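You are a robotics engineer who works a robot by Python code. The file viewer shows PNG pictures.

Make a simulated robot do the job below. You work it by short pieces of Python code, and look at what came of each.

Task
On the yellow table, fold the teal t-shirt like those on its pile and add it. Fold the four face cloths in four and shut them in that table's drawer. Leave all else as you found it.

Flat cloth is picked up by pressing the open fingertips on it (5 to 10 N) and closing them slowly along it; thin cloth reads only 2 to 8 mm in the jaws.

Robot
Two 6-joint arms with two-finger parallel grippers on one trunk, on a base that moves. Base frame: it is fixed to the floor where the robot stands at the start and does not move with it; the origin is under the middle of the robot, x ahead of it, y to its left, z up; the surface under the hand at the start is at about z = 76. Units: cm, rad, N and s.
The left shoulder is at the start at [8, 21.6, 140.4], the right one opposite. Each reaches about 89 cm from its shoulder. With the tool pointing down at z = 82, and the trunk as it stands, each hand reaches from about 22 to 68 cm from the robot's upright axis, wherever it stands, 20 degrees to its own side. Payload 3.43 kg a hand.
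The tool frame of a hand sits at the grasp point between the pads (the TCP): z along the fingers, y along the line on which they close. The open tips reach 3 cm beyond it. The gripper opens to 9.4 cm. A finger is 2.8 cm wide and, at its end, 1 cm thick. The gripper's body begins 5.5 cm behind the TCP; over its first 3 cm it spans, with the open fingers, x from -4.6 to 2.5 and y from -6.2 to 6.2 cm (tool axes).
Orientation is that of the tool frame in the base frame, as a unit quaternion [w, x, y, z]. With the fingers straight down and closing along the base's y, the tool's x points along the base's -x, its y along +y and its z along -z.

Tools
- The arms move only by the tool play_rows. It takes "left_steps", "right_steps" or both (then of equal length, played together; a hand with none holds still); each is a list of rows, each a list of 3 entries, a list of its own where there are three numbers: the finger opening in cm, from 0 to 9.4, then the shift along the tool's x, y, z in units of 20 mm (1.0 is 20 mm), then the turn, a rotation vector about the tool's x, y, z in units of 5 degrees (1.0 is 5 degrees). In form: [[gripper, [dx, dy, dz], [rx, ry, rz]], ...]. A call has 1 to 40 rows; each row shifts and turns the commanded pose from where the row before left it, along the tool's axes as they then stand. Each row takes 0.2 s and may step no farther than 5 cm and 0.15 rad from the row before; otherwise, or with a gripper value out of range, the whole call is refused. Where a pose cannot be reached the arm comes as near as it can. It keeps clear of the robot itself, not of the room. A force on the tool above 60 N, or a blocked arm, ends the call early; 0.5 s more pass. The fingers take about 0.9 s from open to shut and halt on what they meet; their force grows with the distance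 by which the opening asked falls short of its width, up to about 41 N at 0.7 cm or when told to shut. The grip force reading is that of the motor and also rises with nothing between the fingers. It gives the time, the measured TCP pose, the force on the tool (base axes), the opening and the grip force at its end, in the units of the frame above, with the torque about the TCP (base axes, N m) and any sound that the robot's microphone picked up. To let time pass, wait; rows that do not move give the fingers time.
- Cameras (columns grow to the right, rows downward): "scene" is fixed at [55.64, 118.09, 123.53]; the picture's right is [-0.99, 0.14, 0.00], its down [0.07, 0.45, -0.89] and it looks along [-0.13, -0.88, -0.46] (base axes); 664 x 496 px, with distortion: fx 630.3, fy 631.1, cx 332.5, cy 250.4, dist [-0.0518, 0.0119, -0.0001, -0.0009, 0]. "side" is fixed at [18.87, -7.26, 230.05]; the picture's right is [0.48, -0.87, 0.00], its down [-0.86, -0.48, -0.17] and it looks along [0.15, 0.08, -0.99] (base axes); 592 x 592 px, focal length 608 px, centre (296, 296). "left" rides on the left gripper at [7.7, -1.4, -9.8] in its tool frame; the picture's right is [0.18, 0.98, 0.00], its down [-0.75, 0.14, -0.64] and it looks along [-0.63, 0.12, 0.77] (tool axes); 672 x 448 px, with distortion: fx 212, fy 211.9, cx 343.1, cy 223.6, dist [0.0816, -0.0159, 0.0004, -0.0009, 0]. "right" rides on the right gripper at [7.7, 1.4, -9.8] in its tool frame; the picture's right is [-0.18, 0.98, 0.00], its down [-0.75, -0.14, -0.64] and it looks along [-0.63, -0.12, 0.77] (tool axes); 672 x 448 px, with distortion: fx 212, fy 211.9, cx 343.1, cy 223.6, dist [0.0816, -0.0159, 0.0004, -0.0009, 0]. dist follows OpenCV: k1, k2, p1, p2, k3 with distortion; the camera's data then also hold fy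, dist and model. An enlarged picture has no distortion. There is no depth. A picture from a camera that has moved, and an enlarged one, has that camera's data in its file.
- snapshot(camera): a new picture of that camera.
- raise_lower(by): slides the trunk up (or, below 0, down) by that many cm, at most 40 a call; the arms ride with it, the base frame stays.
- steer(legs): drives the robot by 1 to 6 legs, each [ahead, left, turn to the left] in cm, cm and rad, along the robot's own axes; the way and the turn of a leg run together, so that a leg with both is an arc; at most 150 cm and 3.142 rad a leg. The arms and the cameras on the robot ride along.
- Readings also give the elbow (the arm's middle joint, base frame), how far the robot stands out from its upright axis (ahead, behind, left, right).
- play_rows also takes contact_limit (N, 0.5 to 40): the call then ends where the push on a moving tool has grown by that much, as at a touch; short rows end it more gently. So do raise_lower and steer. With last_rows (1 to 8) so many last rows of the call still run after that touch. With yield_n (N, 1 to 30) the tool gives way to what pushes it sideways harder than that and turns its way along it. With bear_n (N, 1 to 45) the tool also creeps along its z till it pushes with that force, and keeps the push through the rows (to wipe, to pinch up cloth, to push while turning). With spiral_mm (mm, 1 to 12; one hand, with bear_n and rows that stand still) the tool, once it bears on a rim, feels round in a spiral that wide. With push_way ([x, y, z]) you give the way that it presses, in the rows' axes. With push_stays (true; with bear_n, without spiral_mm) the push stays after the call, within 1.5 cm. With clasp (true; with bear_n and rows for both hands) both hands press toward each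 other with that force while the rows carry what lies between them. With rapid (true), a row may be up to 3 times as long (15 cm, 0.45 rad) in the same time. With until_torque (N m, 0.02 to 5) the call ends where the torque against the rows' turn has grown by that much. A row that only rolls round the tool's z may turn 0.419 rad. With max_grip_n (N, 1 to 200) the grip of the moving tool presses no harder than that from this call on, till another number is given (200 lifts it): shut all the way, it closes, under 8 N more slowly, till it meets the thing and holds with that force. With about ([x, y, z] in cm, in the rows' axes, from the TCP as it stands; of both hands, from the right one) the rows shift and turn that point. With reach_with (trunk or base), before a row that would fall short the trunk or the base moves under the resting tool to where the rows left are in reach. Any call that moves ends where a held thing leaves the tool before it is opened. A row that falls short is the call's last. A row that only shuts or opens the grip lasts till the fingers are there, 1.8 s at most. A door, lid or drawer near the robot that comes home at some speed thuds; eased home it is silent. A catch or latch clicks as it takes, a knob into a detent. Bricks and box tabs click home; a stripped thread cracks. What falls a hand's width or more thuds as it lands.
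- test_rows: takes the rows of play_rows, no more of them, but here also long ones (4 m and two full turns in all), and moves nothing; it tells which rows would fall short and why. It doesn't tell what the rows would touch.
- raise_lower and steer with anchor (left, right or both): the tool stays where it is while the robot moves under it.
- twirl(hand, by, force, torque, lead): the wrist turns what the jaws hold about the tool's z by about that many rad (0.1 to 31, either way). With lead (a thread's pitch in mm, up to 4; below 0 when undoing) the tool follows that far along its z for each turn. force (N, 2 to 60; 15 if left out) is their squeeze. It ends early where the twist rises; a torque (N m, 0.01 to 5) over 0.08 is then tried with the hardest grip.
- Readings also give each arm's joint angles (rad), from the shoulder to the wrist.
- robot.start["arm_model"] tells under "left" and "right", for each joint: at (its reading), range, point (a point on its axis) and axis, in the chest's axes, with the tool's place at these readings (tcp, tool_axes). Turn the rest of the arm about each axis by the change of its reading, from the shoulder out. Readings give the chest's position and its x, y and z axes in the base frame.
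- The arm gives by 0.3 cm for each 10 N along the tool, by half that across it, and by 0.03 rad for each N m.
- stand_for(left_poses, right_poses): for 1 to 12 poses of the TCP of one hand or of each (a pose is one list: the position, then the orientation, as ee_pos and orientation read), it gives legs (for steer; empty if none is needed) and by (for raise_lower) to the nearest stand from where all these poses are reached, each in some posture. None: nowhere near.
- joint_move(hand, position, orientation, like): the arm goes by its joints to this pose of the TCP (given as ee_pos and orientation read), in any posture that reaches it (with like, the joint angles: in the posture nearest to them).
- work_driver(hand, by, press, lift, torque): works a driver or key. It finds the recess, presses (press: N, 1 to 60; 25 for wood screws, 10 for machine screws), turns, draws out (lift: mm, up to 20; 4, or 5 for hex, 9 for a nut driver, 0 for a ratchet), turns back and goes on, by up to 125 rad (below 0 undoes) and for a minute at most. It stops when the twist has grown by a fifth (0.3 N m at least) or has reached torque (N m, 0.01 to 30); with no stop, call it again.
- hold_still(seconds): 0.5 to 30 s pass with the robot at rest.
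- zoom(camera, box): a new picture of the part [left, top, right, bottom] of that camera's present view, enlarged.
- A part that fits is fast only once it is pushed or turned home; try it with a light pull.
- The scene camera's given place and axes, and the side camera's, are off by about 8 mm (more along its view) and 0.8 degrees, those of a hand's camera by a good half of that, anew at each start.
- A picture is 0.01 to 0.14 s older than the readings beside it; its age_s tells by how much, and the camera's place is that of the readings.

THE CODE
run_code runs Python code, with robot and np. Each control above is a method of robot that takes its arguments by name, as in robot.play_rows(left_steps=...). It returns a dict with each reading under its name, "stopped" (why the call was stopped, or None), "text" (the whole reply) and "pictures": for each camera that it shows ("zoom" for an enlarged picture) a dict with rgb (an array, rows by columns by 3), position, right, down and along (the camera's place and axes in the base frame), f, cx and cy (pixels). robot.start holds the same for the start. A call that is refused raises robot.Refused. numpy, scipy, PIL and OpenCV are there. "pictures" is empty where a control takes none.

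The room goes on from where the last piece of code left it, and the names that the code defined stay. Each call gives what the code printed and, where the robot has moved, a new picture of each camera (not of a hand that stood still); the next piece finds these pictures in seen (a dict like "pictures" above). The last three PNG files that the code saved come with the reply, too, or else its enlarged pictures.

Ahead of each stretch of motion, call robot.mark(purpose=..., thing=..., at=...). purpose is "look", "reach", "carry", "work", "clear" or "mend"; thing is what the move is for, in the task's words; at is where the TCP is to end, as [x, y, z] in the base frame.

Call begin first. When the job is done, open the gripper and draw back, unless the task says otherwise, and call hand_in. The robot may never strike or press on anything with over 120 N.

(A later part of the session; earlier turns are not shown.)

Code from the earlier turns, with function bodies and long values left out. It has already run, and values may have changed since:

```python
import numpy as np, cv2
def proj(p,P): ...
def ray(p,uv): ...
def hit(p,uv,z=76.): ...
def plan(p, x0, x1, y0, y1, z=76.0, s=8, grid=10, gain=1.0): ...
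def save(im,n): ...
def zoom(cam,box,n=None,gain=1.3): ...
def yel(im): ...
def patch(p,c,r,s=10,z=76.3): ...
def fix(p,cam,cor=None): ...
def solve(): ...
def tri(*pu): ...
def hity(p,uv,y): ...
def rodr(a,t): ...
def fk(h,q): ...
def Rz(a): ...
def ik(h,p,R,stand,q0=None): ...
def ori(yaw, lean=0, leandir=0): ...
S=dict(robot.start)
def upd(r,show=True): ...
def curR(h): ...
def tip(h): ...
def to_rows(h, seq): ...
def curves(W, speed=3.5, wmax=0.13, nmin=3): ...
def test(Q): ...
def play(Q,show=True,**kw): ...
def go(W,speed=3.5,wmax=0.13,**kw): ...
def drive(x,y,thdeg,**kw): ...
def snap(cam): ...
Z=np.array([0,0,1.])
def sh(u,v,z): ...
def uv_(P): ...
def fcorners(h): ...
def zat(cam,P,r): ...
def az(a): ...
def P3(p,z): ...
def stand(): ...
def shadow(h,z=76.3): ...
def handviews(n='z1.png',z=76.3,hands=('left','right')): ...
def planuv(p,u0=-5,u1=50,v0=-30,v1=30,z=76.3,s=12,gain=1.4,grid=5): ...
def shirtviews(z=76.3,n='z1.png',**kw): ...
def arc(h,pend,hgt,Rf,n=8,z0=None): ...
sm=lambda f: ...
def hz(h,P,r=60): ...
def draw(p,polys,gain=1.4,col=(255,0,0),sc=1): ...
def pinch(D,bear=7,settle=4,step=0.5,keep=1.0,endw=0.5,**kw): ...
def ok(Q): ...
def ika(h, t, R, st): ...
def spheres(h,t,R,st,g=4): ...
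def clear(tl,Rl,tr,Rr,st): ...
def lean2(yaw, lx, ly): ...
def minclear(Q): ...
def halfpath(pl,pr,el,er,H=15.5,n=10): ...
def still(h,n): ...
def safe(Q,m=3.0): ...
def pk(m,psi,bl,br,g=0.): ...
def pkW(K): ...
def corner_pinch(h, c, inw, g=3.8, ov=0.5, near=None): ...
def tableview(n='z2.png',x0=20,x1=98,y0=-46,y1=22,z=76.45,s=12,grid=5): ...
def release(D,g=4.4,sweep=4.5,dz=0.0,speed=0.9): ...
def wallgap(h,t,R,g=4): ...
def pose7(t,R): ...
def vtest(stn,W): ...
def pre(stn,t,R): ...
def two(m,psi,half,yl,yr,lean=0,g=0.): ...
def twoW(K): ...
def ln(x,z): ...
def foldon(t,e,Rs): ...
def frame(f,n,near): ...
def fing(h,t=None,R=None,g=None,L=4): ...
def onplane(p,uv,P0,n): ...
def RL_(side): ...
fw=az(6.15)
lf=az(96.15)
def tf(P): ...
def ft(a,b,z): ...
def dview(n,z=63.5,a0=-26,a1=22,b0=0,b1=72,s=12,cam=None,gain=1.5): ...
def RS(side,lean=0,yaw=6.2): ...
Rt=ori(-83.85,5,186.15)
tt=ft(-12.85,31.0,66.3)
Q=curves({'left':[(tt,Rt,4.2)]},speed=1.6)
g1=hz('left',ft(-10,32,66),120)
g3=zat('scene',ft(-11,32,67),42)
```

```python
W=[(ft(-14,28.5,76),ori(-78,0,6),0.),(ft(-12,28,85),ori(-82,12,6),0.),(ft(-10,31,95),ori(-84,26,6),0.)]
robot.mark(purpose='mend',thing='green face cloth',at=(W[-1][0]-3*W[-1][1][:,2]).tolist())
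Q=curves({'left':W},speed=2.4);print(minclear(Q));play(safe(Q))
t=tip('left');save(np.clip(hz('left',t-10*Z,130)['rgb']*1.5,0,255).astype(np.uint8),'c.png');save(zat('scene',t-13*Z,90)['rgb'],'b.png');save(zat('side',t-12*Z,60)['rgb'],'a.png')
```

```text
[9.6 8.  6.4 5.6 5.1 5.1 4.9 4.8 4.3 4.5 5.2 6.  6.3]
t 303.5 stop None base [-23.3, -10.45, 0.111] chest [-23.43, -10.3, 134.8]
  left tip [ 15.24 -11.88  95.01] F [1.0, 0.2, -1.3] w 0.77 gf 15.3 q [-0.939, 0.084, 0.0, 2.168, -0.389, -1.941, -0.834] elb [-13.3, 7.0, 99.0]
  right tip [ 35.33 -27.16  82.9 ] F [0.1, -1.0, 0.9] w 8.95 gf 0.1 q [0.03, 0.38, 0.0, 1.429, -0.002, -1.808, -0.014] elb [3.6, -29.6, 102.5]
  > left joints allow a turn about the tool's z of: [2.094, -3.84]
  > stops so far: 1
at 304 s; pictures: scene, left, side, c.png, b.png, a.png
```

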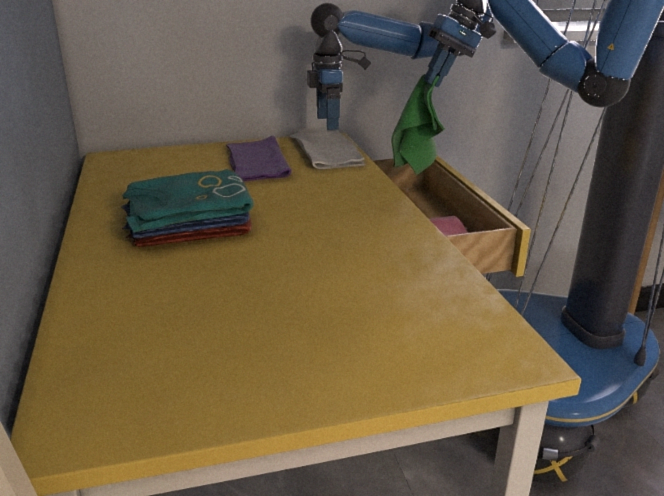

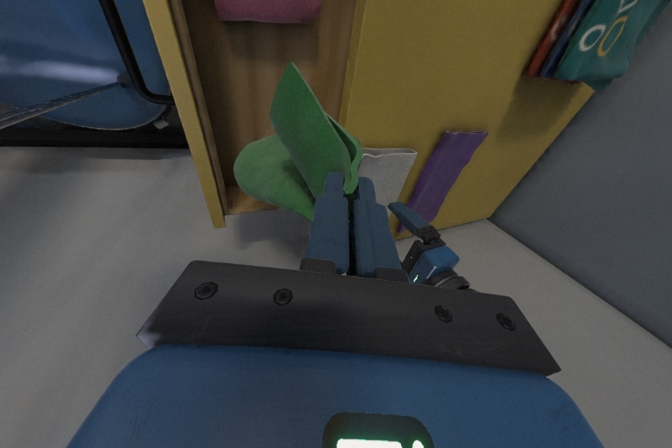

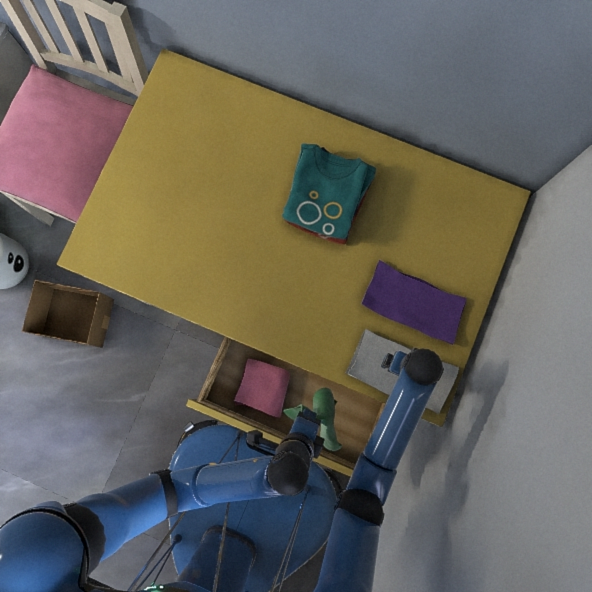

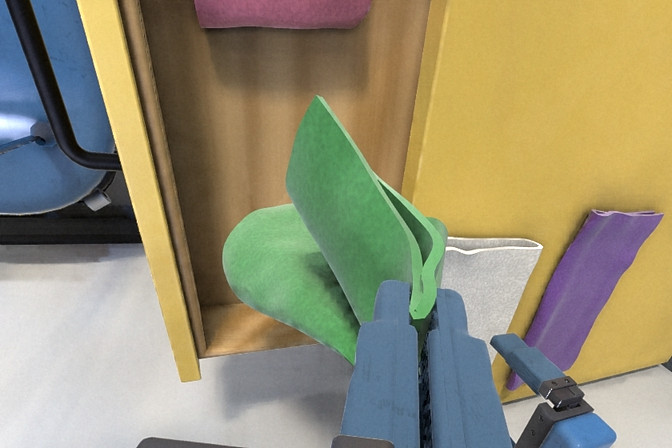

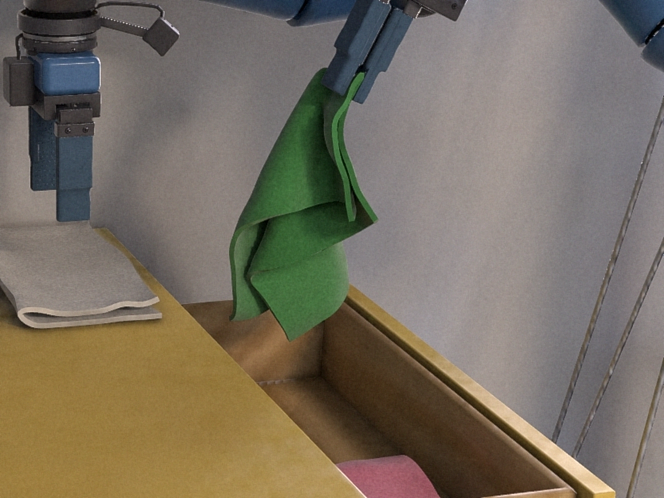

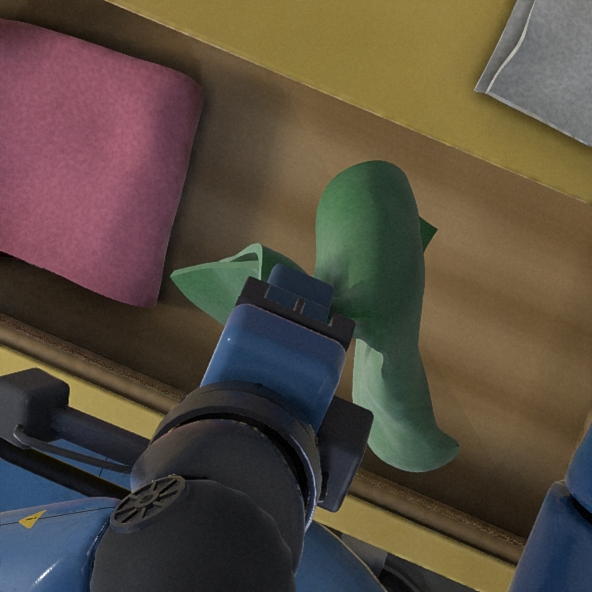

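```python
W=[(ft(-6,37,101),ori(-84,38,6),0.),(ft(4,41,104),ori(-84,34,6),0.),(ft(9,43,102),ori(-84,29,6),0.),(ft(9,49,96),ori(-84,20,6),0.),(ft(8,57,88),ori(-84,8,6),0.),(ft(7,64,82.5),ori(-84,2,6),0.),(ft(7,68,80),ori(-84,0,6),0.)]
robot.mark(purpose='mend',thing='green face cloth',at=(W[-1][0]+3*Z).tolist())
Q=curves({'left':W},speed=2.6);print(minclear(Q));play(safe(Q))
t=tip('left');save(np.clip(hz('left',t-6*lf-3*Z+3*fw,130)['rgb']*1.3,0,255).astype(np.uint8),'c.png');save(zat('scene',ft(12,58,78),100)['rgb'],'b.png')
def tview(n,z=76.8,a0=-2,a1=34,b0=30,b1=80,s=18,**k): return dview(n,z,a0,a1,b0,b1,s,cam=fix(robot.zoom(camera='side',box=[130,180,370,420])['pictures']['zoom'],'side'),gain=1.3)
_=tview('a.png')
```

```text
[ 7.1  8.7 10.6 12.4 13.9 15.6 16.9 17.8 18.7 19.4 19.9 21.  22.4 24.1
 25.8 26.7 27.8 29.1 30.5 32.1 33.4 33.6 33.8 34.  34.2 34.3]
t 309.5 stop None base [-23.3, -10.45, 0.111] chest [-23.44, -10.28, 134.8]
  left tip [28.32 26.72 80.03] F [-1.8, -1.9, 0.8] w 0.66 gf 10.6 q [0.202, 0.365, 0.0, 1.361, 0.002, -1.724, -1.778] elb [-2.2, 17.0, 102.3]
  right tip [ 35.33 -27.15  82.91] F [0.2, -0.9, 0.5] w 8.95 gf 0.1 q [0.03, 0.38, 0.0, 1.429, -0.002, -1.808, -0.014] elb [3.6, -29.6, 102.5]
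  > left joints allow a turn about the tool's z of: [1.222, -4.712]
  > stops so far: 1
at 310 s; pictures: scene, left, side, c.png, b.png, a.png
```

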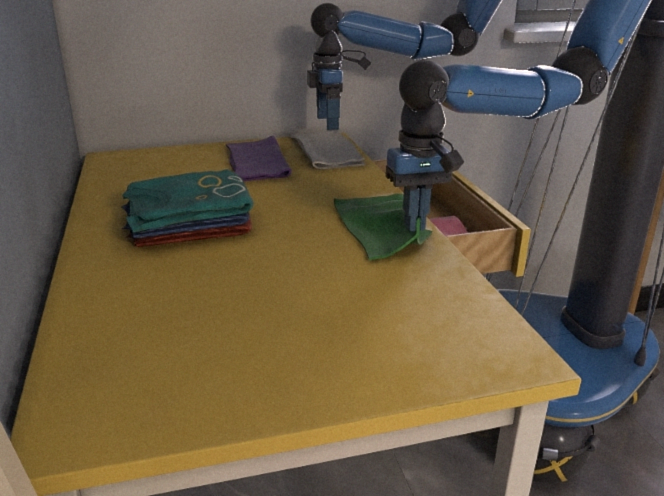

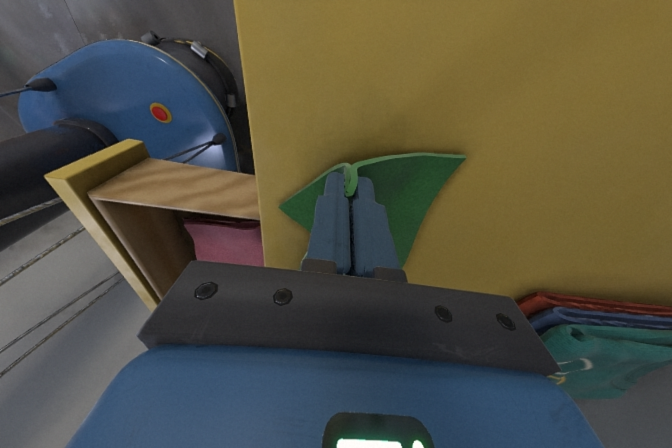

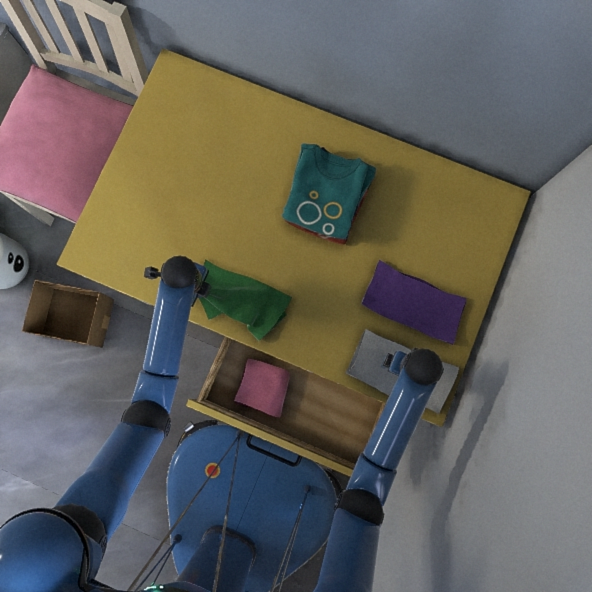

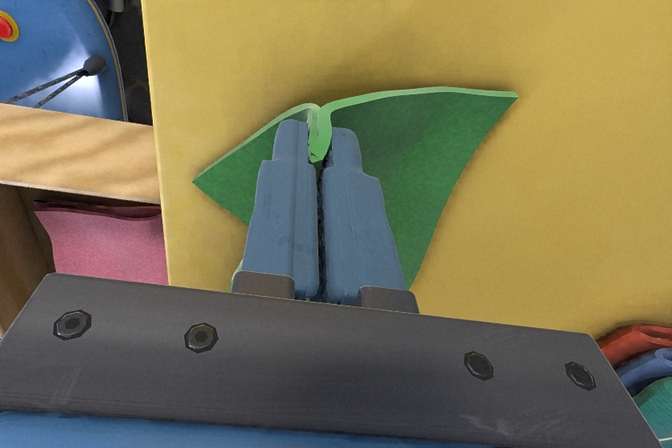

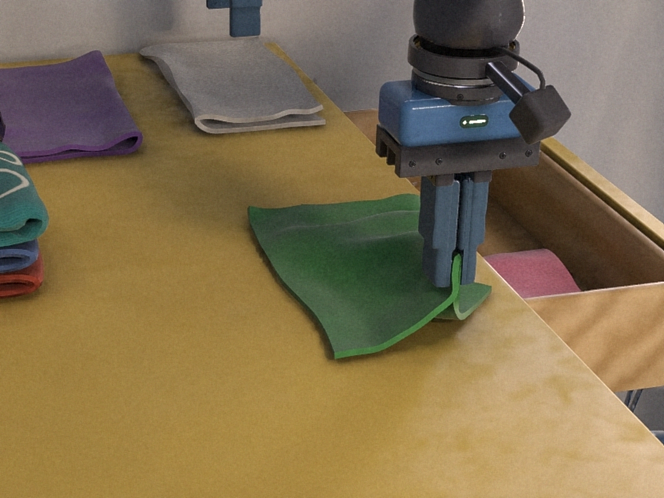

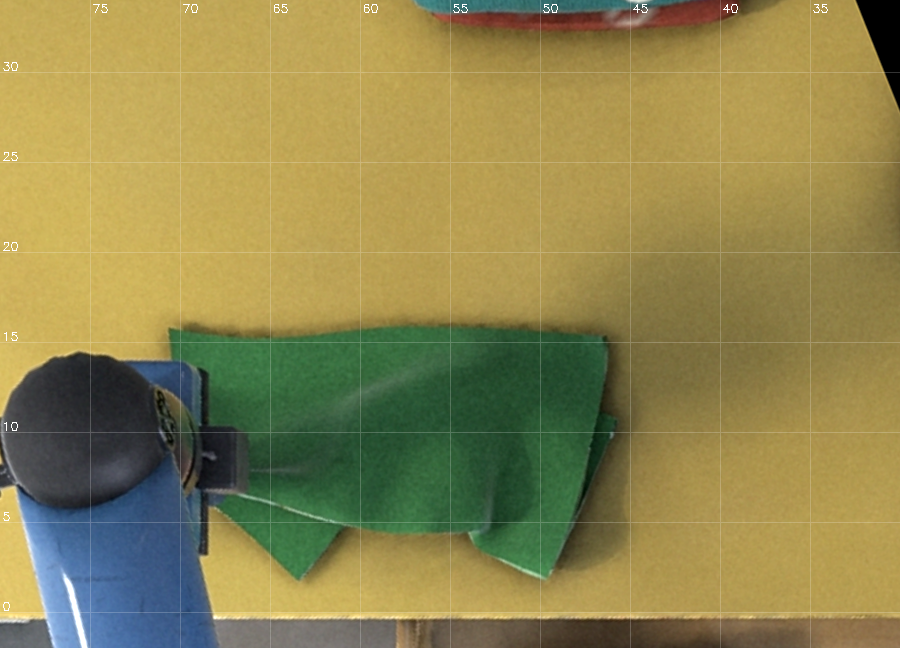

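```python
t=tip('left');Rl=curR('left')
robot.mark(purpose='mend',thing='green face cloth',at=ft(13.5,68,84).tolist())
RR=ori(30,18,25);RL=ori(-39,6,6)
WL=[(t-1.2*Z,Rl,2.2),(t+1.5*Z+0.5*fw,Rl,3.8),(ft(11,68.5,83.5),ori(-58,3,6),3.8),(ft(13.3,68.5,82),RL,3.8)]
WR=[(ft(8.6,16,83.3),ori(7,2,25),8.4),(ft(10,26,84),ori(14,7,25),6.6),(ft(12,41,83.5),ori(25,15,25),4.4),(ft(13.3,47.5,81.5),RR,3.6)]
Q=curves({'left':WL,'right':WR},speed=3.4);print(minclear(Q))
Q2=curves({'left':WL+[(ft(13.8,68.5,76.6),RL,3.8)],'right':WR+[(ft(14.2,48.6,76.7),RR,3.6)]},speed=3.4);print(minclear(Q2));safe(Q2)
play(safe(Q))
_=tview('a.png',z=76.5,a1=24,b0=38,b1=78,s=22);handviews('c.png');save(zat('scene',ft(10,58,77),80)['rgb'],'b.png')
```

```text
[34.2 33.9 33.6 32.1 28.9 25.7 22.6 19.8 17.2 14.6 11.9 10.2  9.6]
[34.2 33.9 33.6 32.4 29.3 26.2 23.2 20.3 17.7 15.2 12.2  9.9  8.9  8.5
  8.4]
t 312.6 stop None base [-23.3, -10.45, 0.111] chest [-23.43, -10.27, 134.8]
  left tip [34.48 27.76 81.97] F [-1.4, 0.0, 0.6] w 3.76 gf 0.1 q [0.192, 0.489, 0.0, 1.223, 0.016, -1.613, -0.979] elb [1.6, 18.0, 104.6]
  right tip [36.72  7.   81.57] F [0.0, -0.9, 0.4] w 3.56 gf 0.1 q [-0.569, 0.609, 0.0, 0.977, -0.073, -1.281, 0.161] elb [5.3, -16.0, 107.2]
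  > left joints allow a turn about the tool's z of: [1.92, -3.84]
  > right joints allow a turn about the tool's z of: [2.793, -3.142]
  > stops so far: 1
at 313 s; pictures: scene, right, left, side, a.png, c.png, b.png
```

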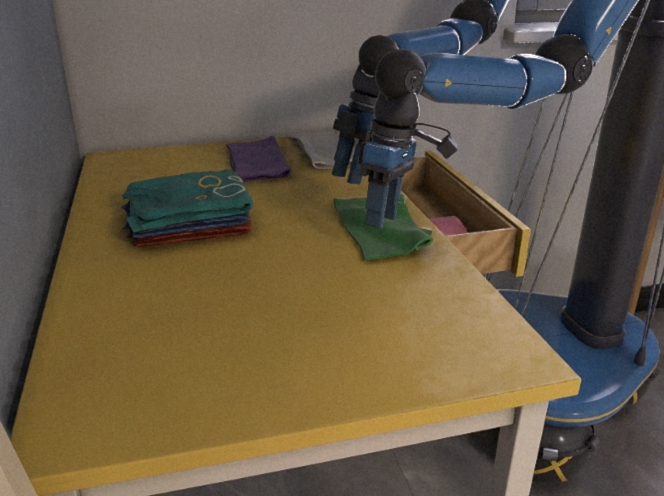

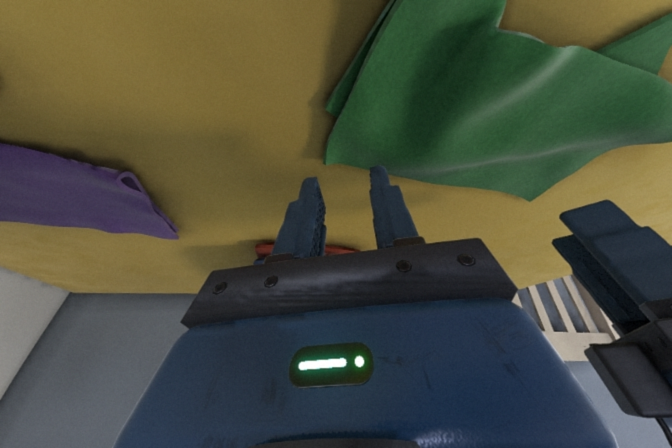

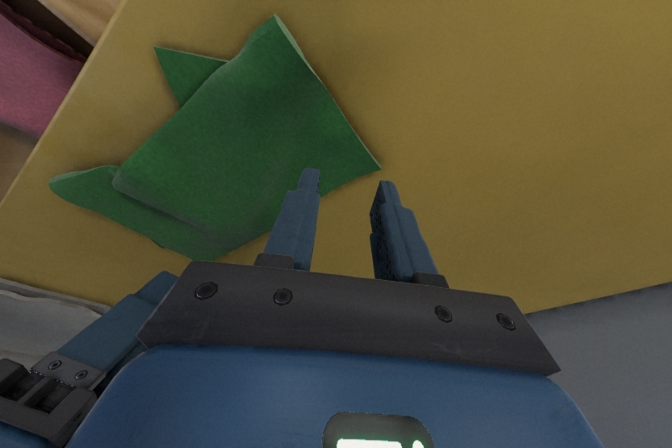

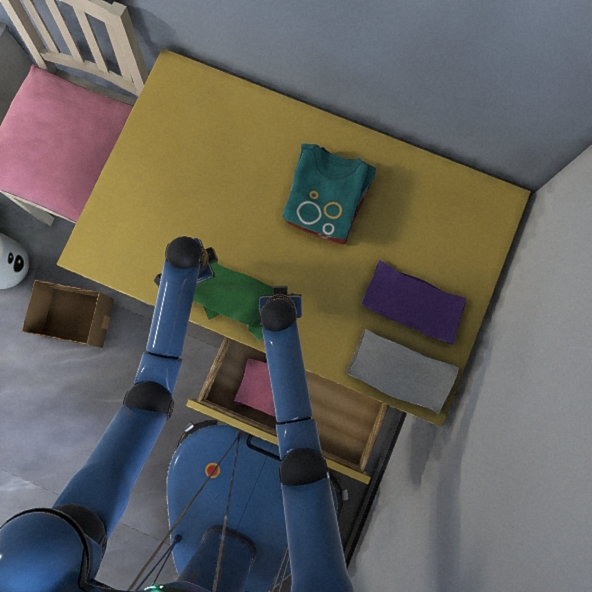

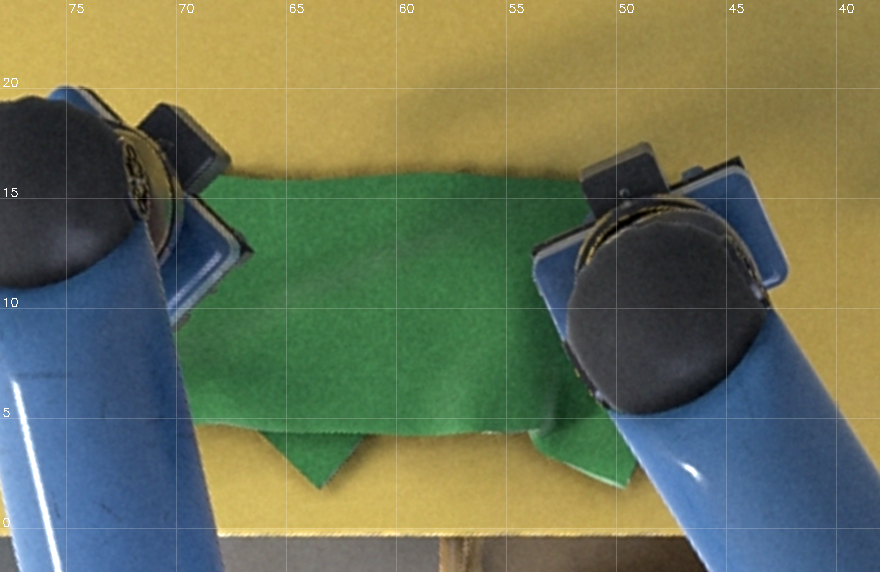

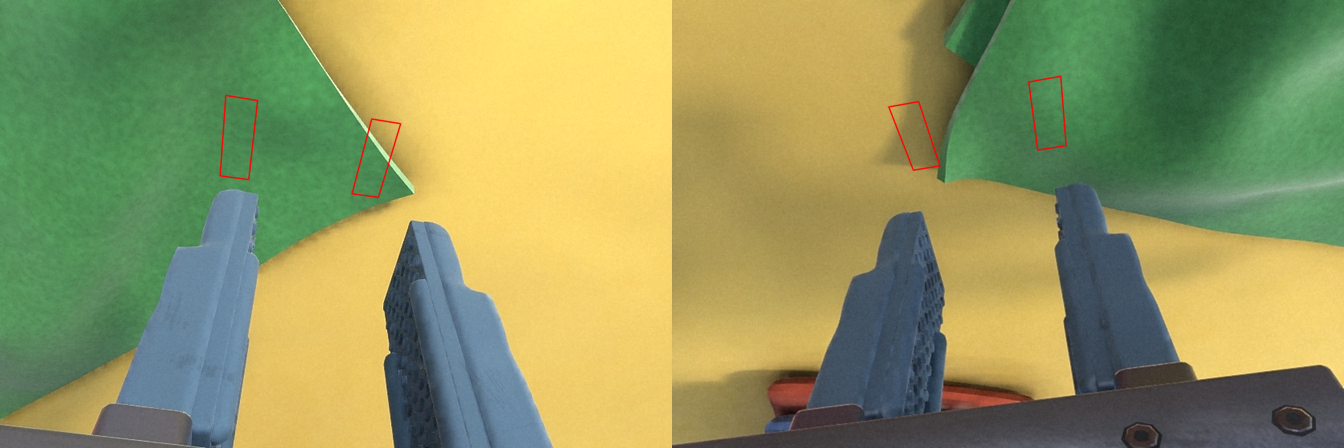

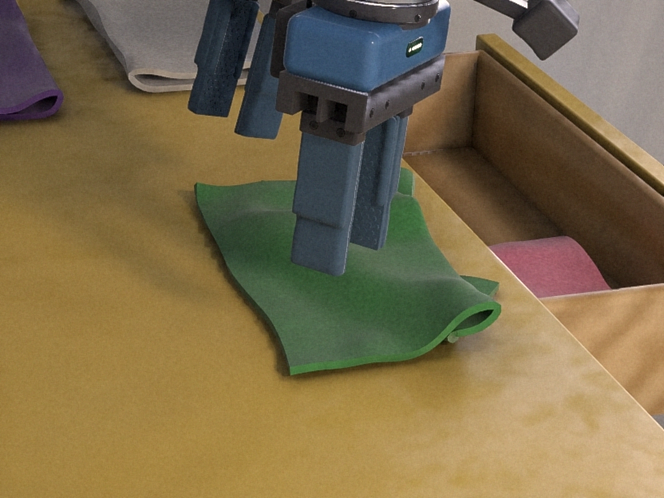

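```python
pc=zat('scene',ft(10,58,77),80)
C1,r1=tri((snap('left'),(382,169)),(pc,(290,371)));C4,r4=tri((snap('right'),(325,163)),(pc,(197,184)));print(tf(C1),r1,tf(C4),r4,tf(hit(snap('right'),(326,109),76.4)))
assert np.linalg.norm(tf(C1)[:2]-[15.9,70.5])<1.5 and np.linalg.norm(tf(C4)[:2]-[15.4,46.5])<1.5
iL=231.15;iR=120.
cL,yL=corner_pinch('left',C1[:2],iL,g=3.8,ov=0.7,near=-39);cR,yR=corner_pinch('right',C4[:2],iR,g=3.6,ov=0.6,near=30)
RL=ori(yL,5,yL+0);RR=ori(yR,18,yR)
print(tf(cL),yL,tf(cR),yR)
robot.mark(purpose='mend',thing='green face cloth',at=P3(cL,79.6).tolist())
Q=curves({'left':[(P3(cL,76.7),RL,3.8)],'right':[(P3(cR,76.95)+0.2*az(yR),RR,3.6)]},speed=2.2);print(minclear(Q));play(safe(Q),show=False)
pinch({'left':az(iL),'right':az(iR)},bear=7)
handviews('c.png')
```

```text
[16.66 70.77 76.52] [0.15930460330039642, 0.15930460330039803] [15.12 46.56 77.08] [0.05885619126506589, 0.05885619126505758] [10.72 45.93 76.4 ]
[14.82 68.93  0.  ] -38.849999999999994 [14.15 48.76  0.  ] 30.0
[9.5 9.5 9.6 9.6 9.6]
t 316.9 stop None base [-23.3, -10.45, 0.109] chest [-23.59, -10.37, 134.81]
  left tip [35.15 27.17 76.42] F [1.0, 2.6, 5.4] w 0.35 gf 13.0 q [0.204, 0.567, 0.0, 0.915, 0.077, -1.429, -0.993] elb [3.7, 18.9, 106.3]
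  right tip [37.02  9.74 76.94] F [0.7, -4.0, 8.1] w 0.51 gf 11.3 q [-0.592, 0.78, 0.0, 0.51, -0.063, -0.984, 0.202] elb [8.3, -12.8, 111.71]
  > left joints allow a turn about the tool's z of: [1.92, -4.014]
  > right joints allow a turn about the tool's z of: [2.793, -3.142]
  > stops so far: 1
at 317 s; pictures: scene, right, left, side, c.png
```

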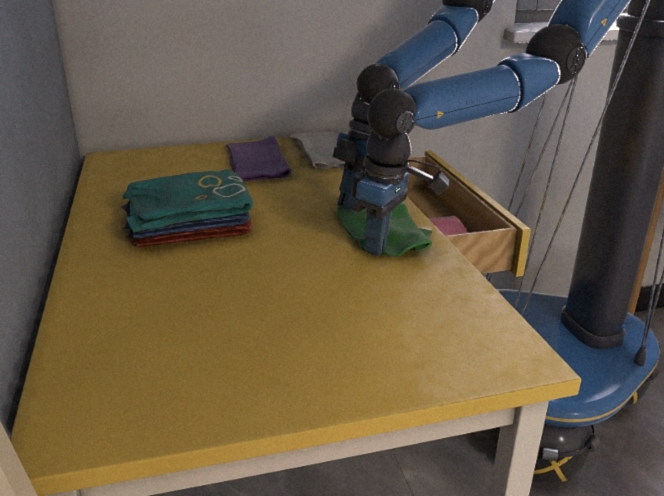

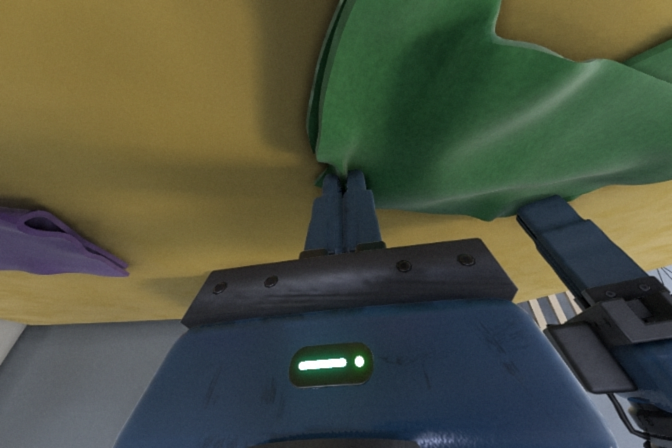

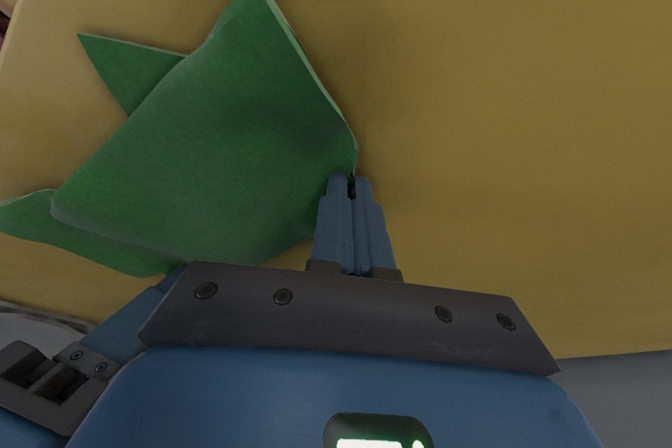

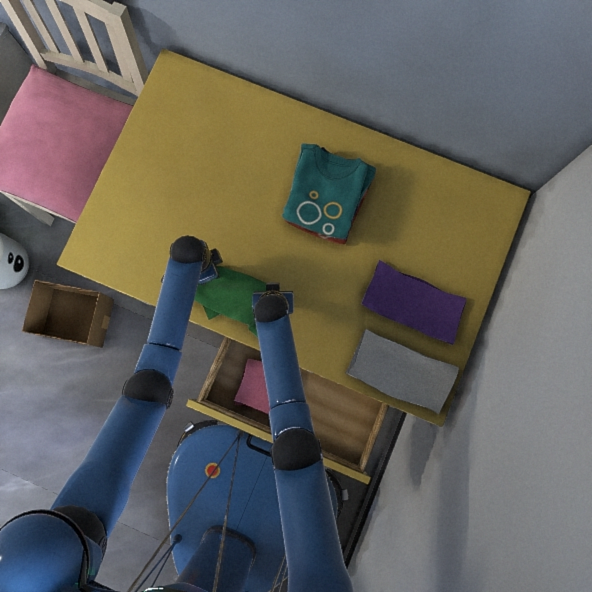

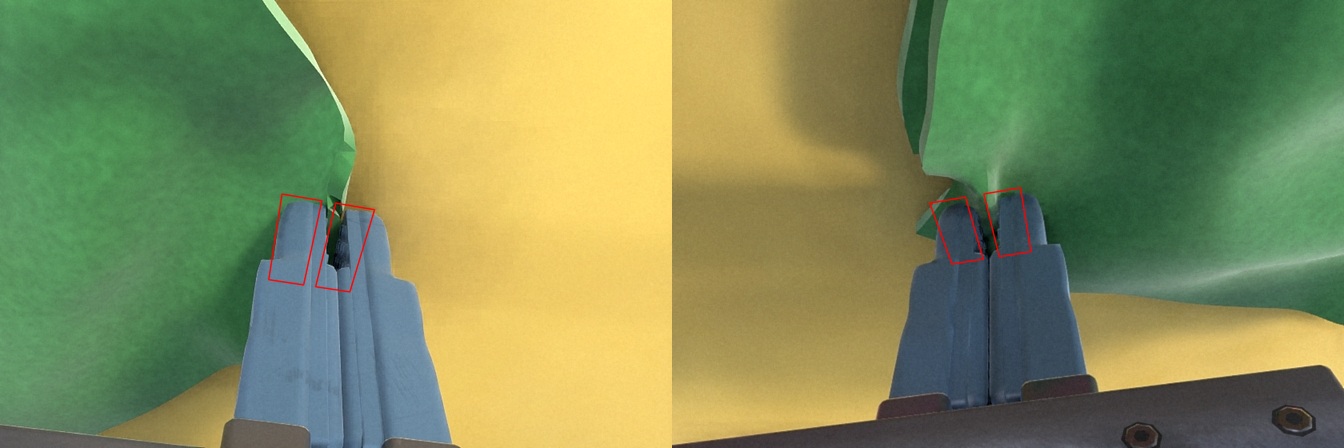

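```python
def pair(a,m,z,yl,yr,ll,lr,half=8.6,g=0.): return (ft(a,m+half,z),ori(yl,ll,6),g),(ft(a,m-half,z),ori(yr,lr,25),g)
def pairW(K):
    x=[pair(*k) for k in K];return {'left':[p for p,q in x],'right':[q for p,q in x]}
K1=[(12.8,58.3,83,-50,45,8,18),(10,54.5,92,-68,70,18,20),(7.5,50,99.5,-84,90,27,25)]
K2=[(8.7,50,96.8,-84,92,23,22),(14,50,92.8,-84,94,17,19),(19,50,88.3,-84,96,14,19)]
K3=[(17.3,50,87,-92,103,12,17),(14,50,85.4,-105,116,8,13),(10,50,82.2,-120,132,4,9),(7.5,50,77.9,-129,141,2,8)]
Qa=curves(pairW(K1+K2+K3),speed=2.4);print(minclear(Qa));safe(Qa)
robot.mark(purpose='mend',thing='green face cloth',at=ft(6,58.6,102).tolist())
play(safe(curves(pairW(K1),speed=2.2)))
save(zat('scene',ft(8,50,88),110)['rgb'],'b.png');handviews('c.png')
```

```text
[7.  6.9 6.8 6.9 7.3 7.9 7.8 7.7 7.6 7.5 7.6 7.6 7.5 7.4 7.3 7.2 7.2 7.2
 7.2 7.2 7.2 7.3 7.5 6.8 6.4 6.1 6. ]
t 320.0 stop None base [-23.3, -10.45, 0.111] chest [-23.44, -10.27, 134.8]
  left tip [29.68 17.34 99.04] F [0.5, 1.0, -1.3] w 0.24 gf 8.5 q [0.01, 0.234, 0.0, 2.115, 0.014, -1.883, -1.58] elb [-5.9, 13.4, 100.4]
  right tip [31.51  0.29 99.07] F [0.5, 1.1, -0.1] w 0.46 gf 9.5 q [-0.541, 0.41, 0.0, 1.85, -0.094, -1.829, -0.963] elb [1.0, -20.1, 103.0]
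  > left joints allow a turn about the tool's z of: [1.396, -4.538]
  > right joints allow a turn about the tool's z of: [3.84, -1.92]
  > stops so far: 1
at 320 s; pictures: scene, right, left, side, b.png, c.png
```

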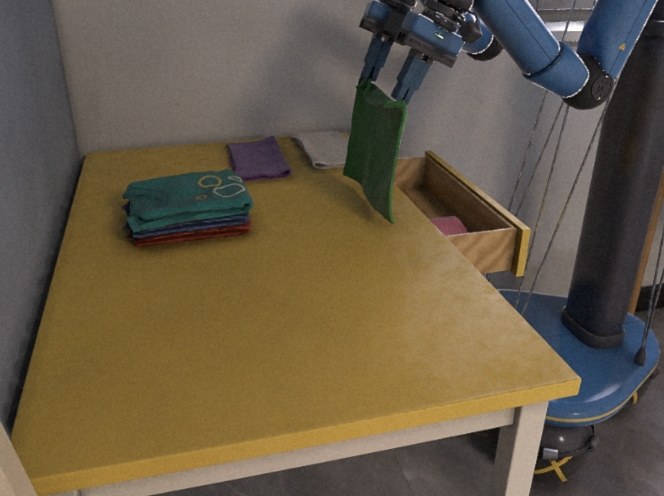

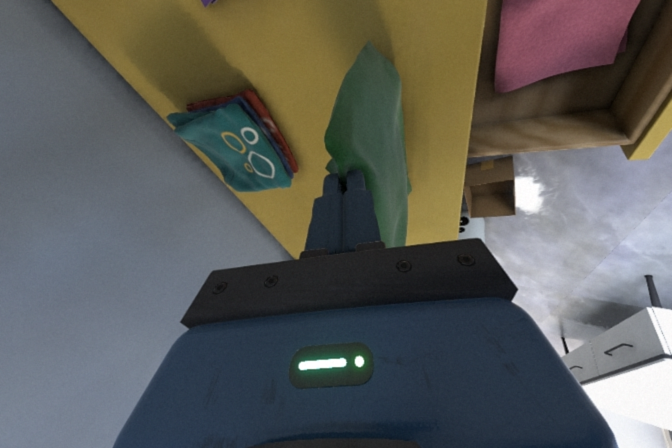

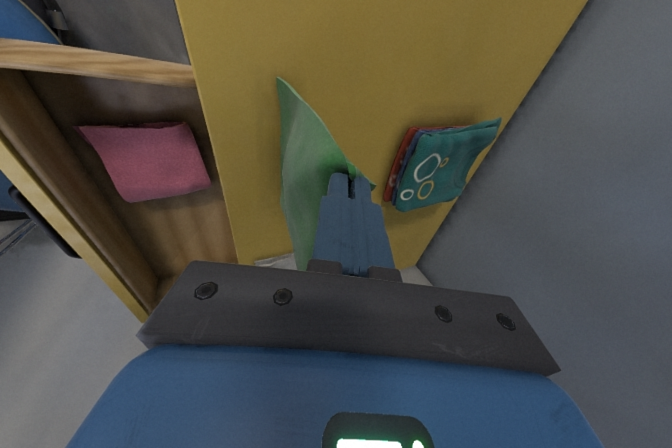

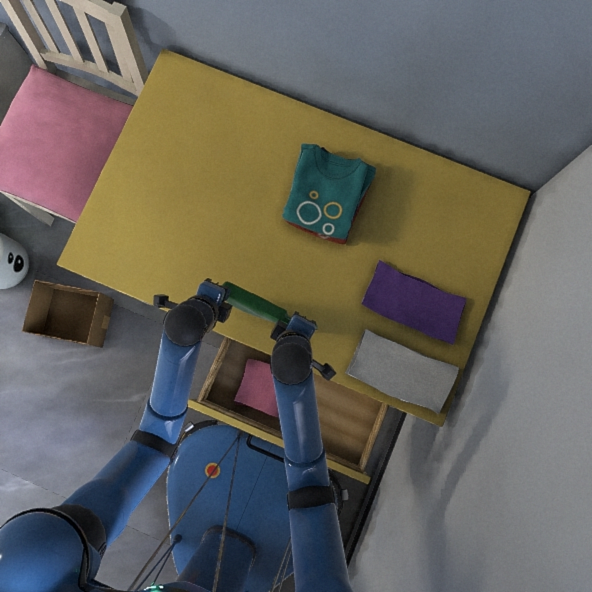

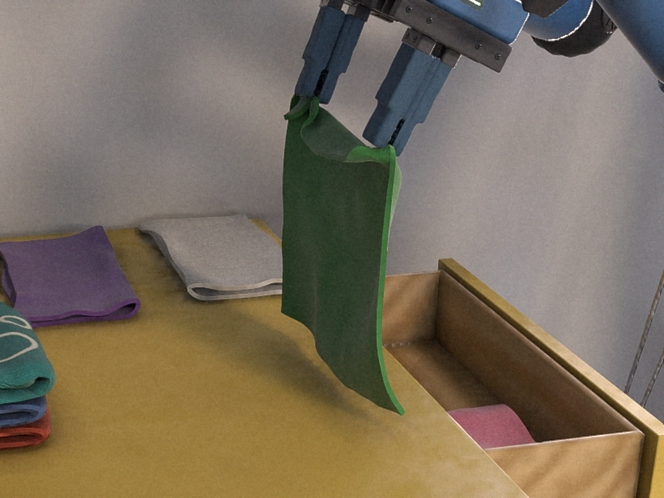

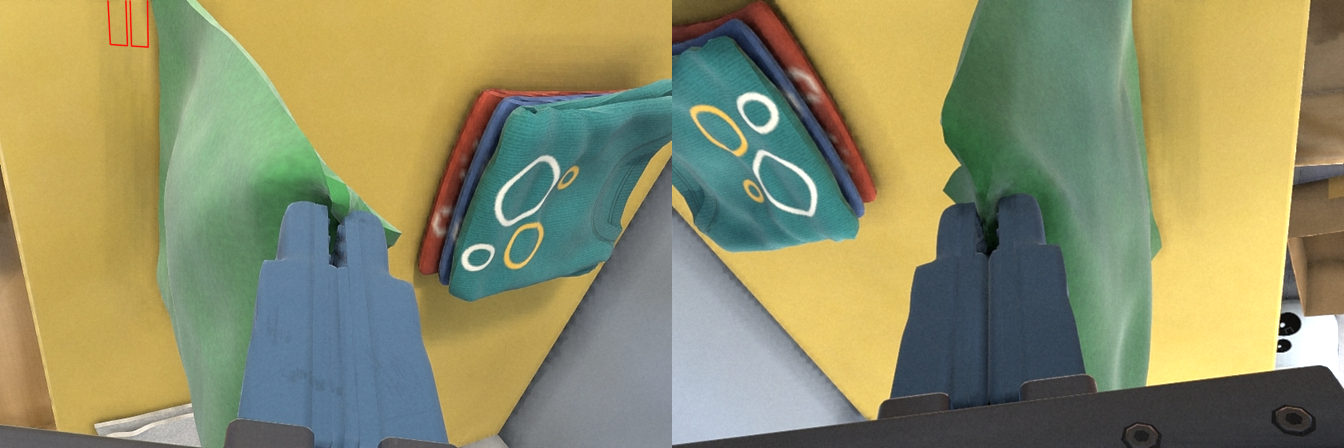

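```python
K2=[(9.2,50,96.8,-84,92,23,22),(14.3,50,92.8,-84,94,17,19),(19.3,50,88.3,-84,96,14,19)]
robot.mark(purpose='mend',thing='green face cloth',at=ft(18.6,58.6,91.2).tolist())
play(safe(curves(pairW(K2),speed=2.4)))
_=tview('a.png',z=76.4,a1=26,b0=30,b1=70,s=22);save(zat('scene',ft(12,50,82),90)['rgb'],'b.png')
im=[dview(None,z=76.4,a0=-2,a1=22,b0=32,b1=68,s=18,cam=snap(h),gain=1.2) for h in('left','right')];save(np.hstack(im),'c.png')
```

```text
t 322.5 stop None base [-23.3, -10.45, 0.111] chest [-23.44, -10.28, 134.8]
  left tip [41.51 18.7  88.32] F [-0.7, -0.1, 0.7] w 0.24 gf 7.4 q [0.002, 0.557, 0.0, 1.292, -0.007, -1.597, -1.573] elb [4.3, 14.5, 106.0]
  right tip [43.32  1.55 88.33] F [0.1, -0.6, 0.0] w 0.46 gf 10.1 q [-0.422, 0.679, 0.0, 1.059, -0.026, -1.412, -1.143] elb [8.9, -17.9, 109.0]
  > left joints allow a turn about the tool's z of: [1.396, -4.538]
  > right joints allow a turn about the tool's z of: [4.014, -1.745]
  > stops so far: 1
at 322 s; pictures: scene, right, left, side, a.png, b.png, c.png
```

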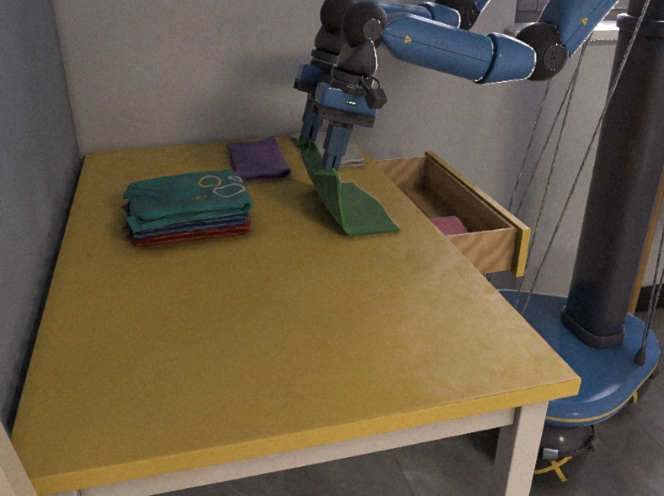

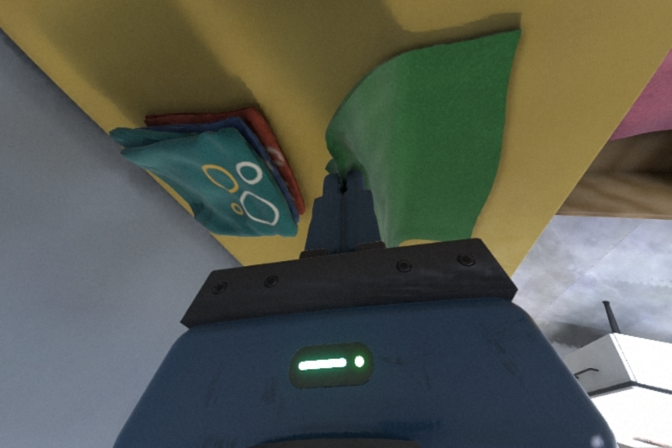

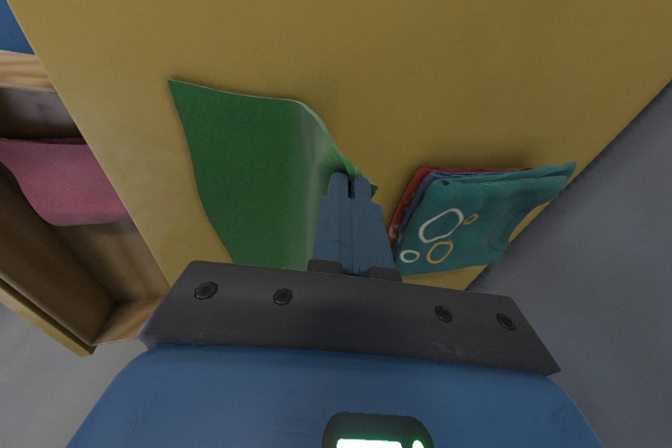

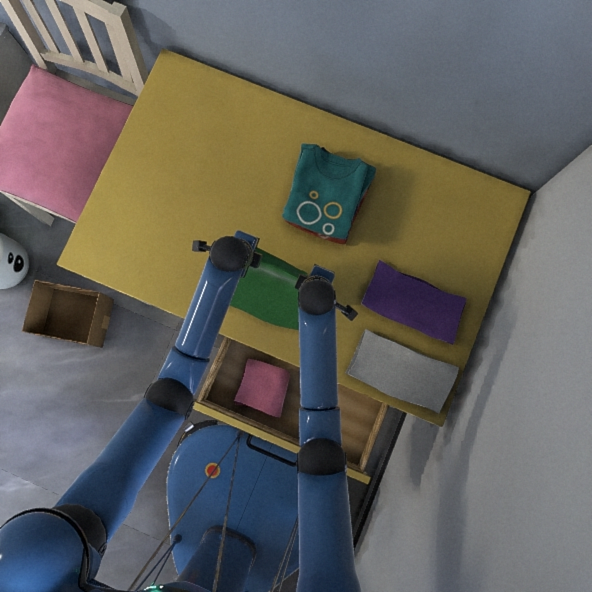

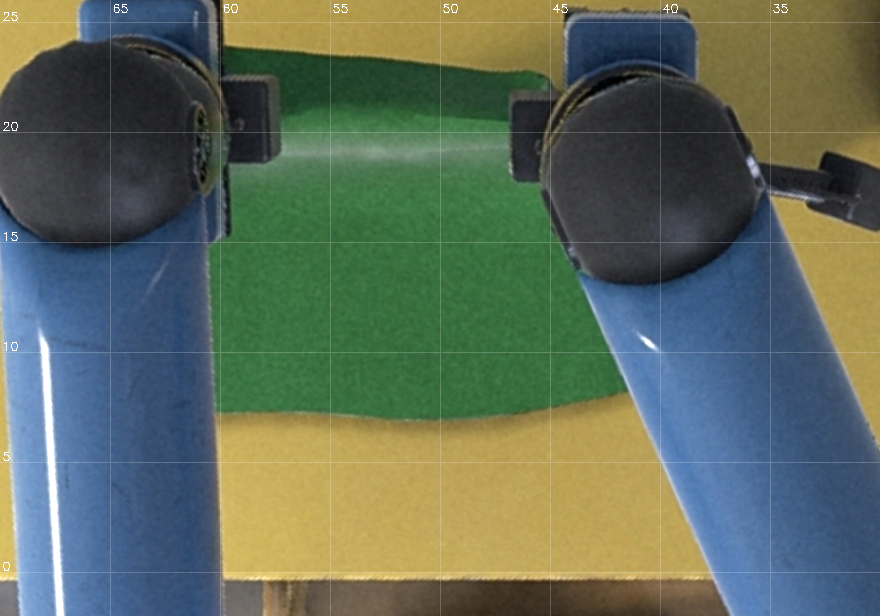

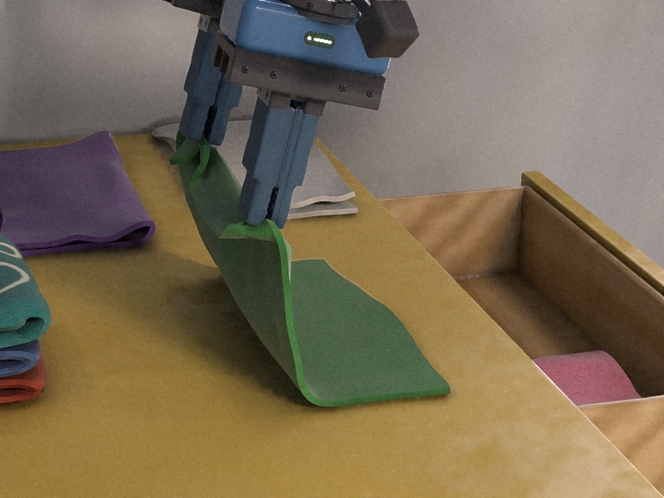

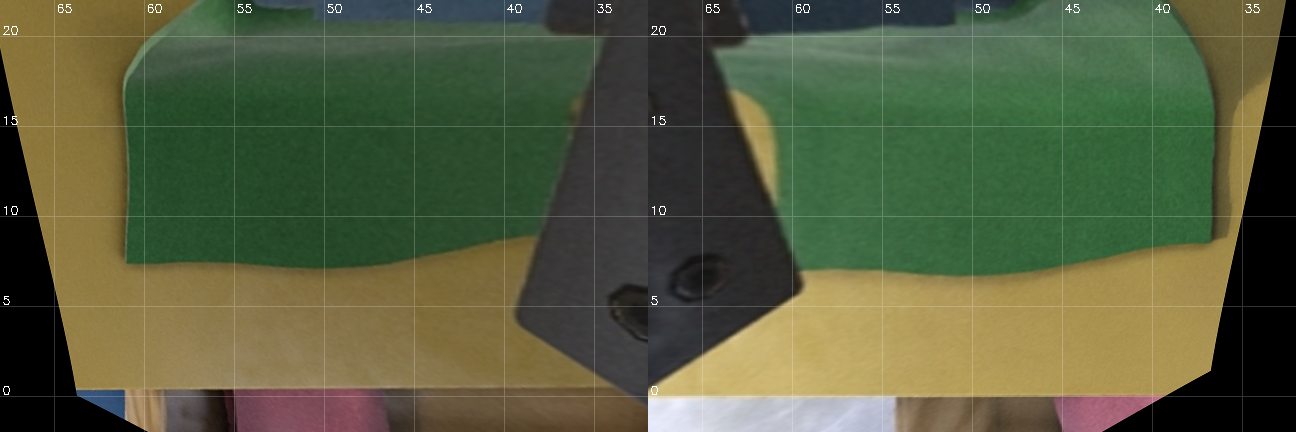

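```python
eL=ft(10.1,58.55,77.9);eR=ft(11.9,41.3,77.9)
RsL=[ori(-92,12,6),ori(-105,8,6),ori(-120,4,6),ori(-128,2,6)];RsR=[ori(103,18,25),ori(116,16,25),ori(132,14,25),ori(141,13,25)]
WL=foldon(tip('left'),eL,RsL);WR=foldon(tip('right'),eR,RsR)
robot.mark(purpose='mend',thing='green face cloth',at=(eL+3*Z).tolist())
Q=curves({'left':WL,'right':WR},speed=2.0);print(minclear(Q));play(safe(Q))
handviews('b.png')
W={h:[(e+0.5*Z,R,2.4),(e+2.2*Z-0.3*fw,R,4.4),(e+7*Z,R,4.6)] for h,e,R in(('left',eL,RsL[3]),('right',eR,RsR[3]))}
Q=curves(W,speed=1.4)
Q={h:[(q[0][0],q[0][1],2.4)]+[(a,b,max(c,2.4)) for a,b,c in q] for h,q in Q.items()}
play(safe(Q))
save(zat('scene',ft(12,50,79),80)['rgb'],'a.png')
im=[dview(None,z=76.8,a0=2,a1=26,b0=32,b1=68,s=18,cam=snap(h),gain=1.2) for h in('left','right')];save(np.hstack(im),'c.png')
```

```text
[7.3 7.3 7.4 7.5 7.7 7.6 7.1 6.7 6.4 6.3]
t 324.9 stop None base [-23.3, -10.45, 0.109] chest [-23.5, -10.3, 134.8]
  left tip [32.28 17.58 77.99] F [0.3, -0.9, 1.7] w 0.24 gf 7.9 q [0.007, 0.407, 0.0, 1.232, 0.007, -1.606, -2.346] elb [-0.2, 14.0, 103.0]
  right tip [35.99  0.57 77.96] F [-0.6, 0.4, 3.6] w 0.44 gf 9.5 q [-0.476, 0.527, 0.0, 1.018, -0.038, -1.318, -1.874] elb [4.7, -19.1, 105.4]
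  > left joints allow a turn about the tool's z of: [0.524, -5.236]
  > right joints allow a turn about the tool's z of: [4.887, -1.047]
  > stops so far: 1
t 326.8 stop None base [-23.3, -10.45, 0.111] chest [-23.43, -10.27, 134.8]
  left tip [32.47 17.51 84.84] F [-0.8, 0.5, -1.6] w 4.62 gf 0.0 q [0.002, 0.419, 0.0, 1.428, 0.0, -1.812, -2.351] elb [0.2, 14.0, 103.2]
  right tip [36.08  0.63 84.82] F [0.4, -0.3, -0.3] w 4.62 gf 0.0 q [-0.473, 0.527, 0.0, 1.237, -0.031, -1.541, -1.883] elb [4.7, -19.1, 105.3]
  > left joints allow a turn about the tool's z of: [0.524, -5.236]
  > right joints allow a turn about the tool's z of: [4.887, -1.047]
  > stops so far: 1
at 327 s; pictures: scene, right, left, side, b.png, a.png, c.png
```

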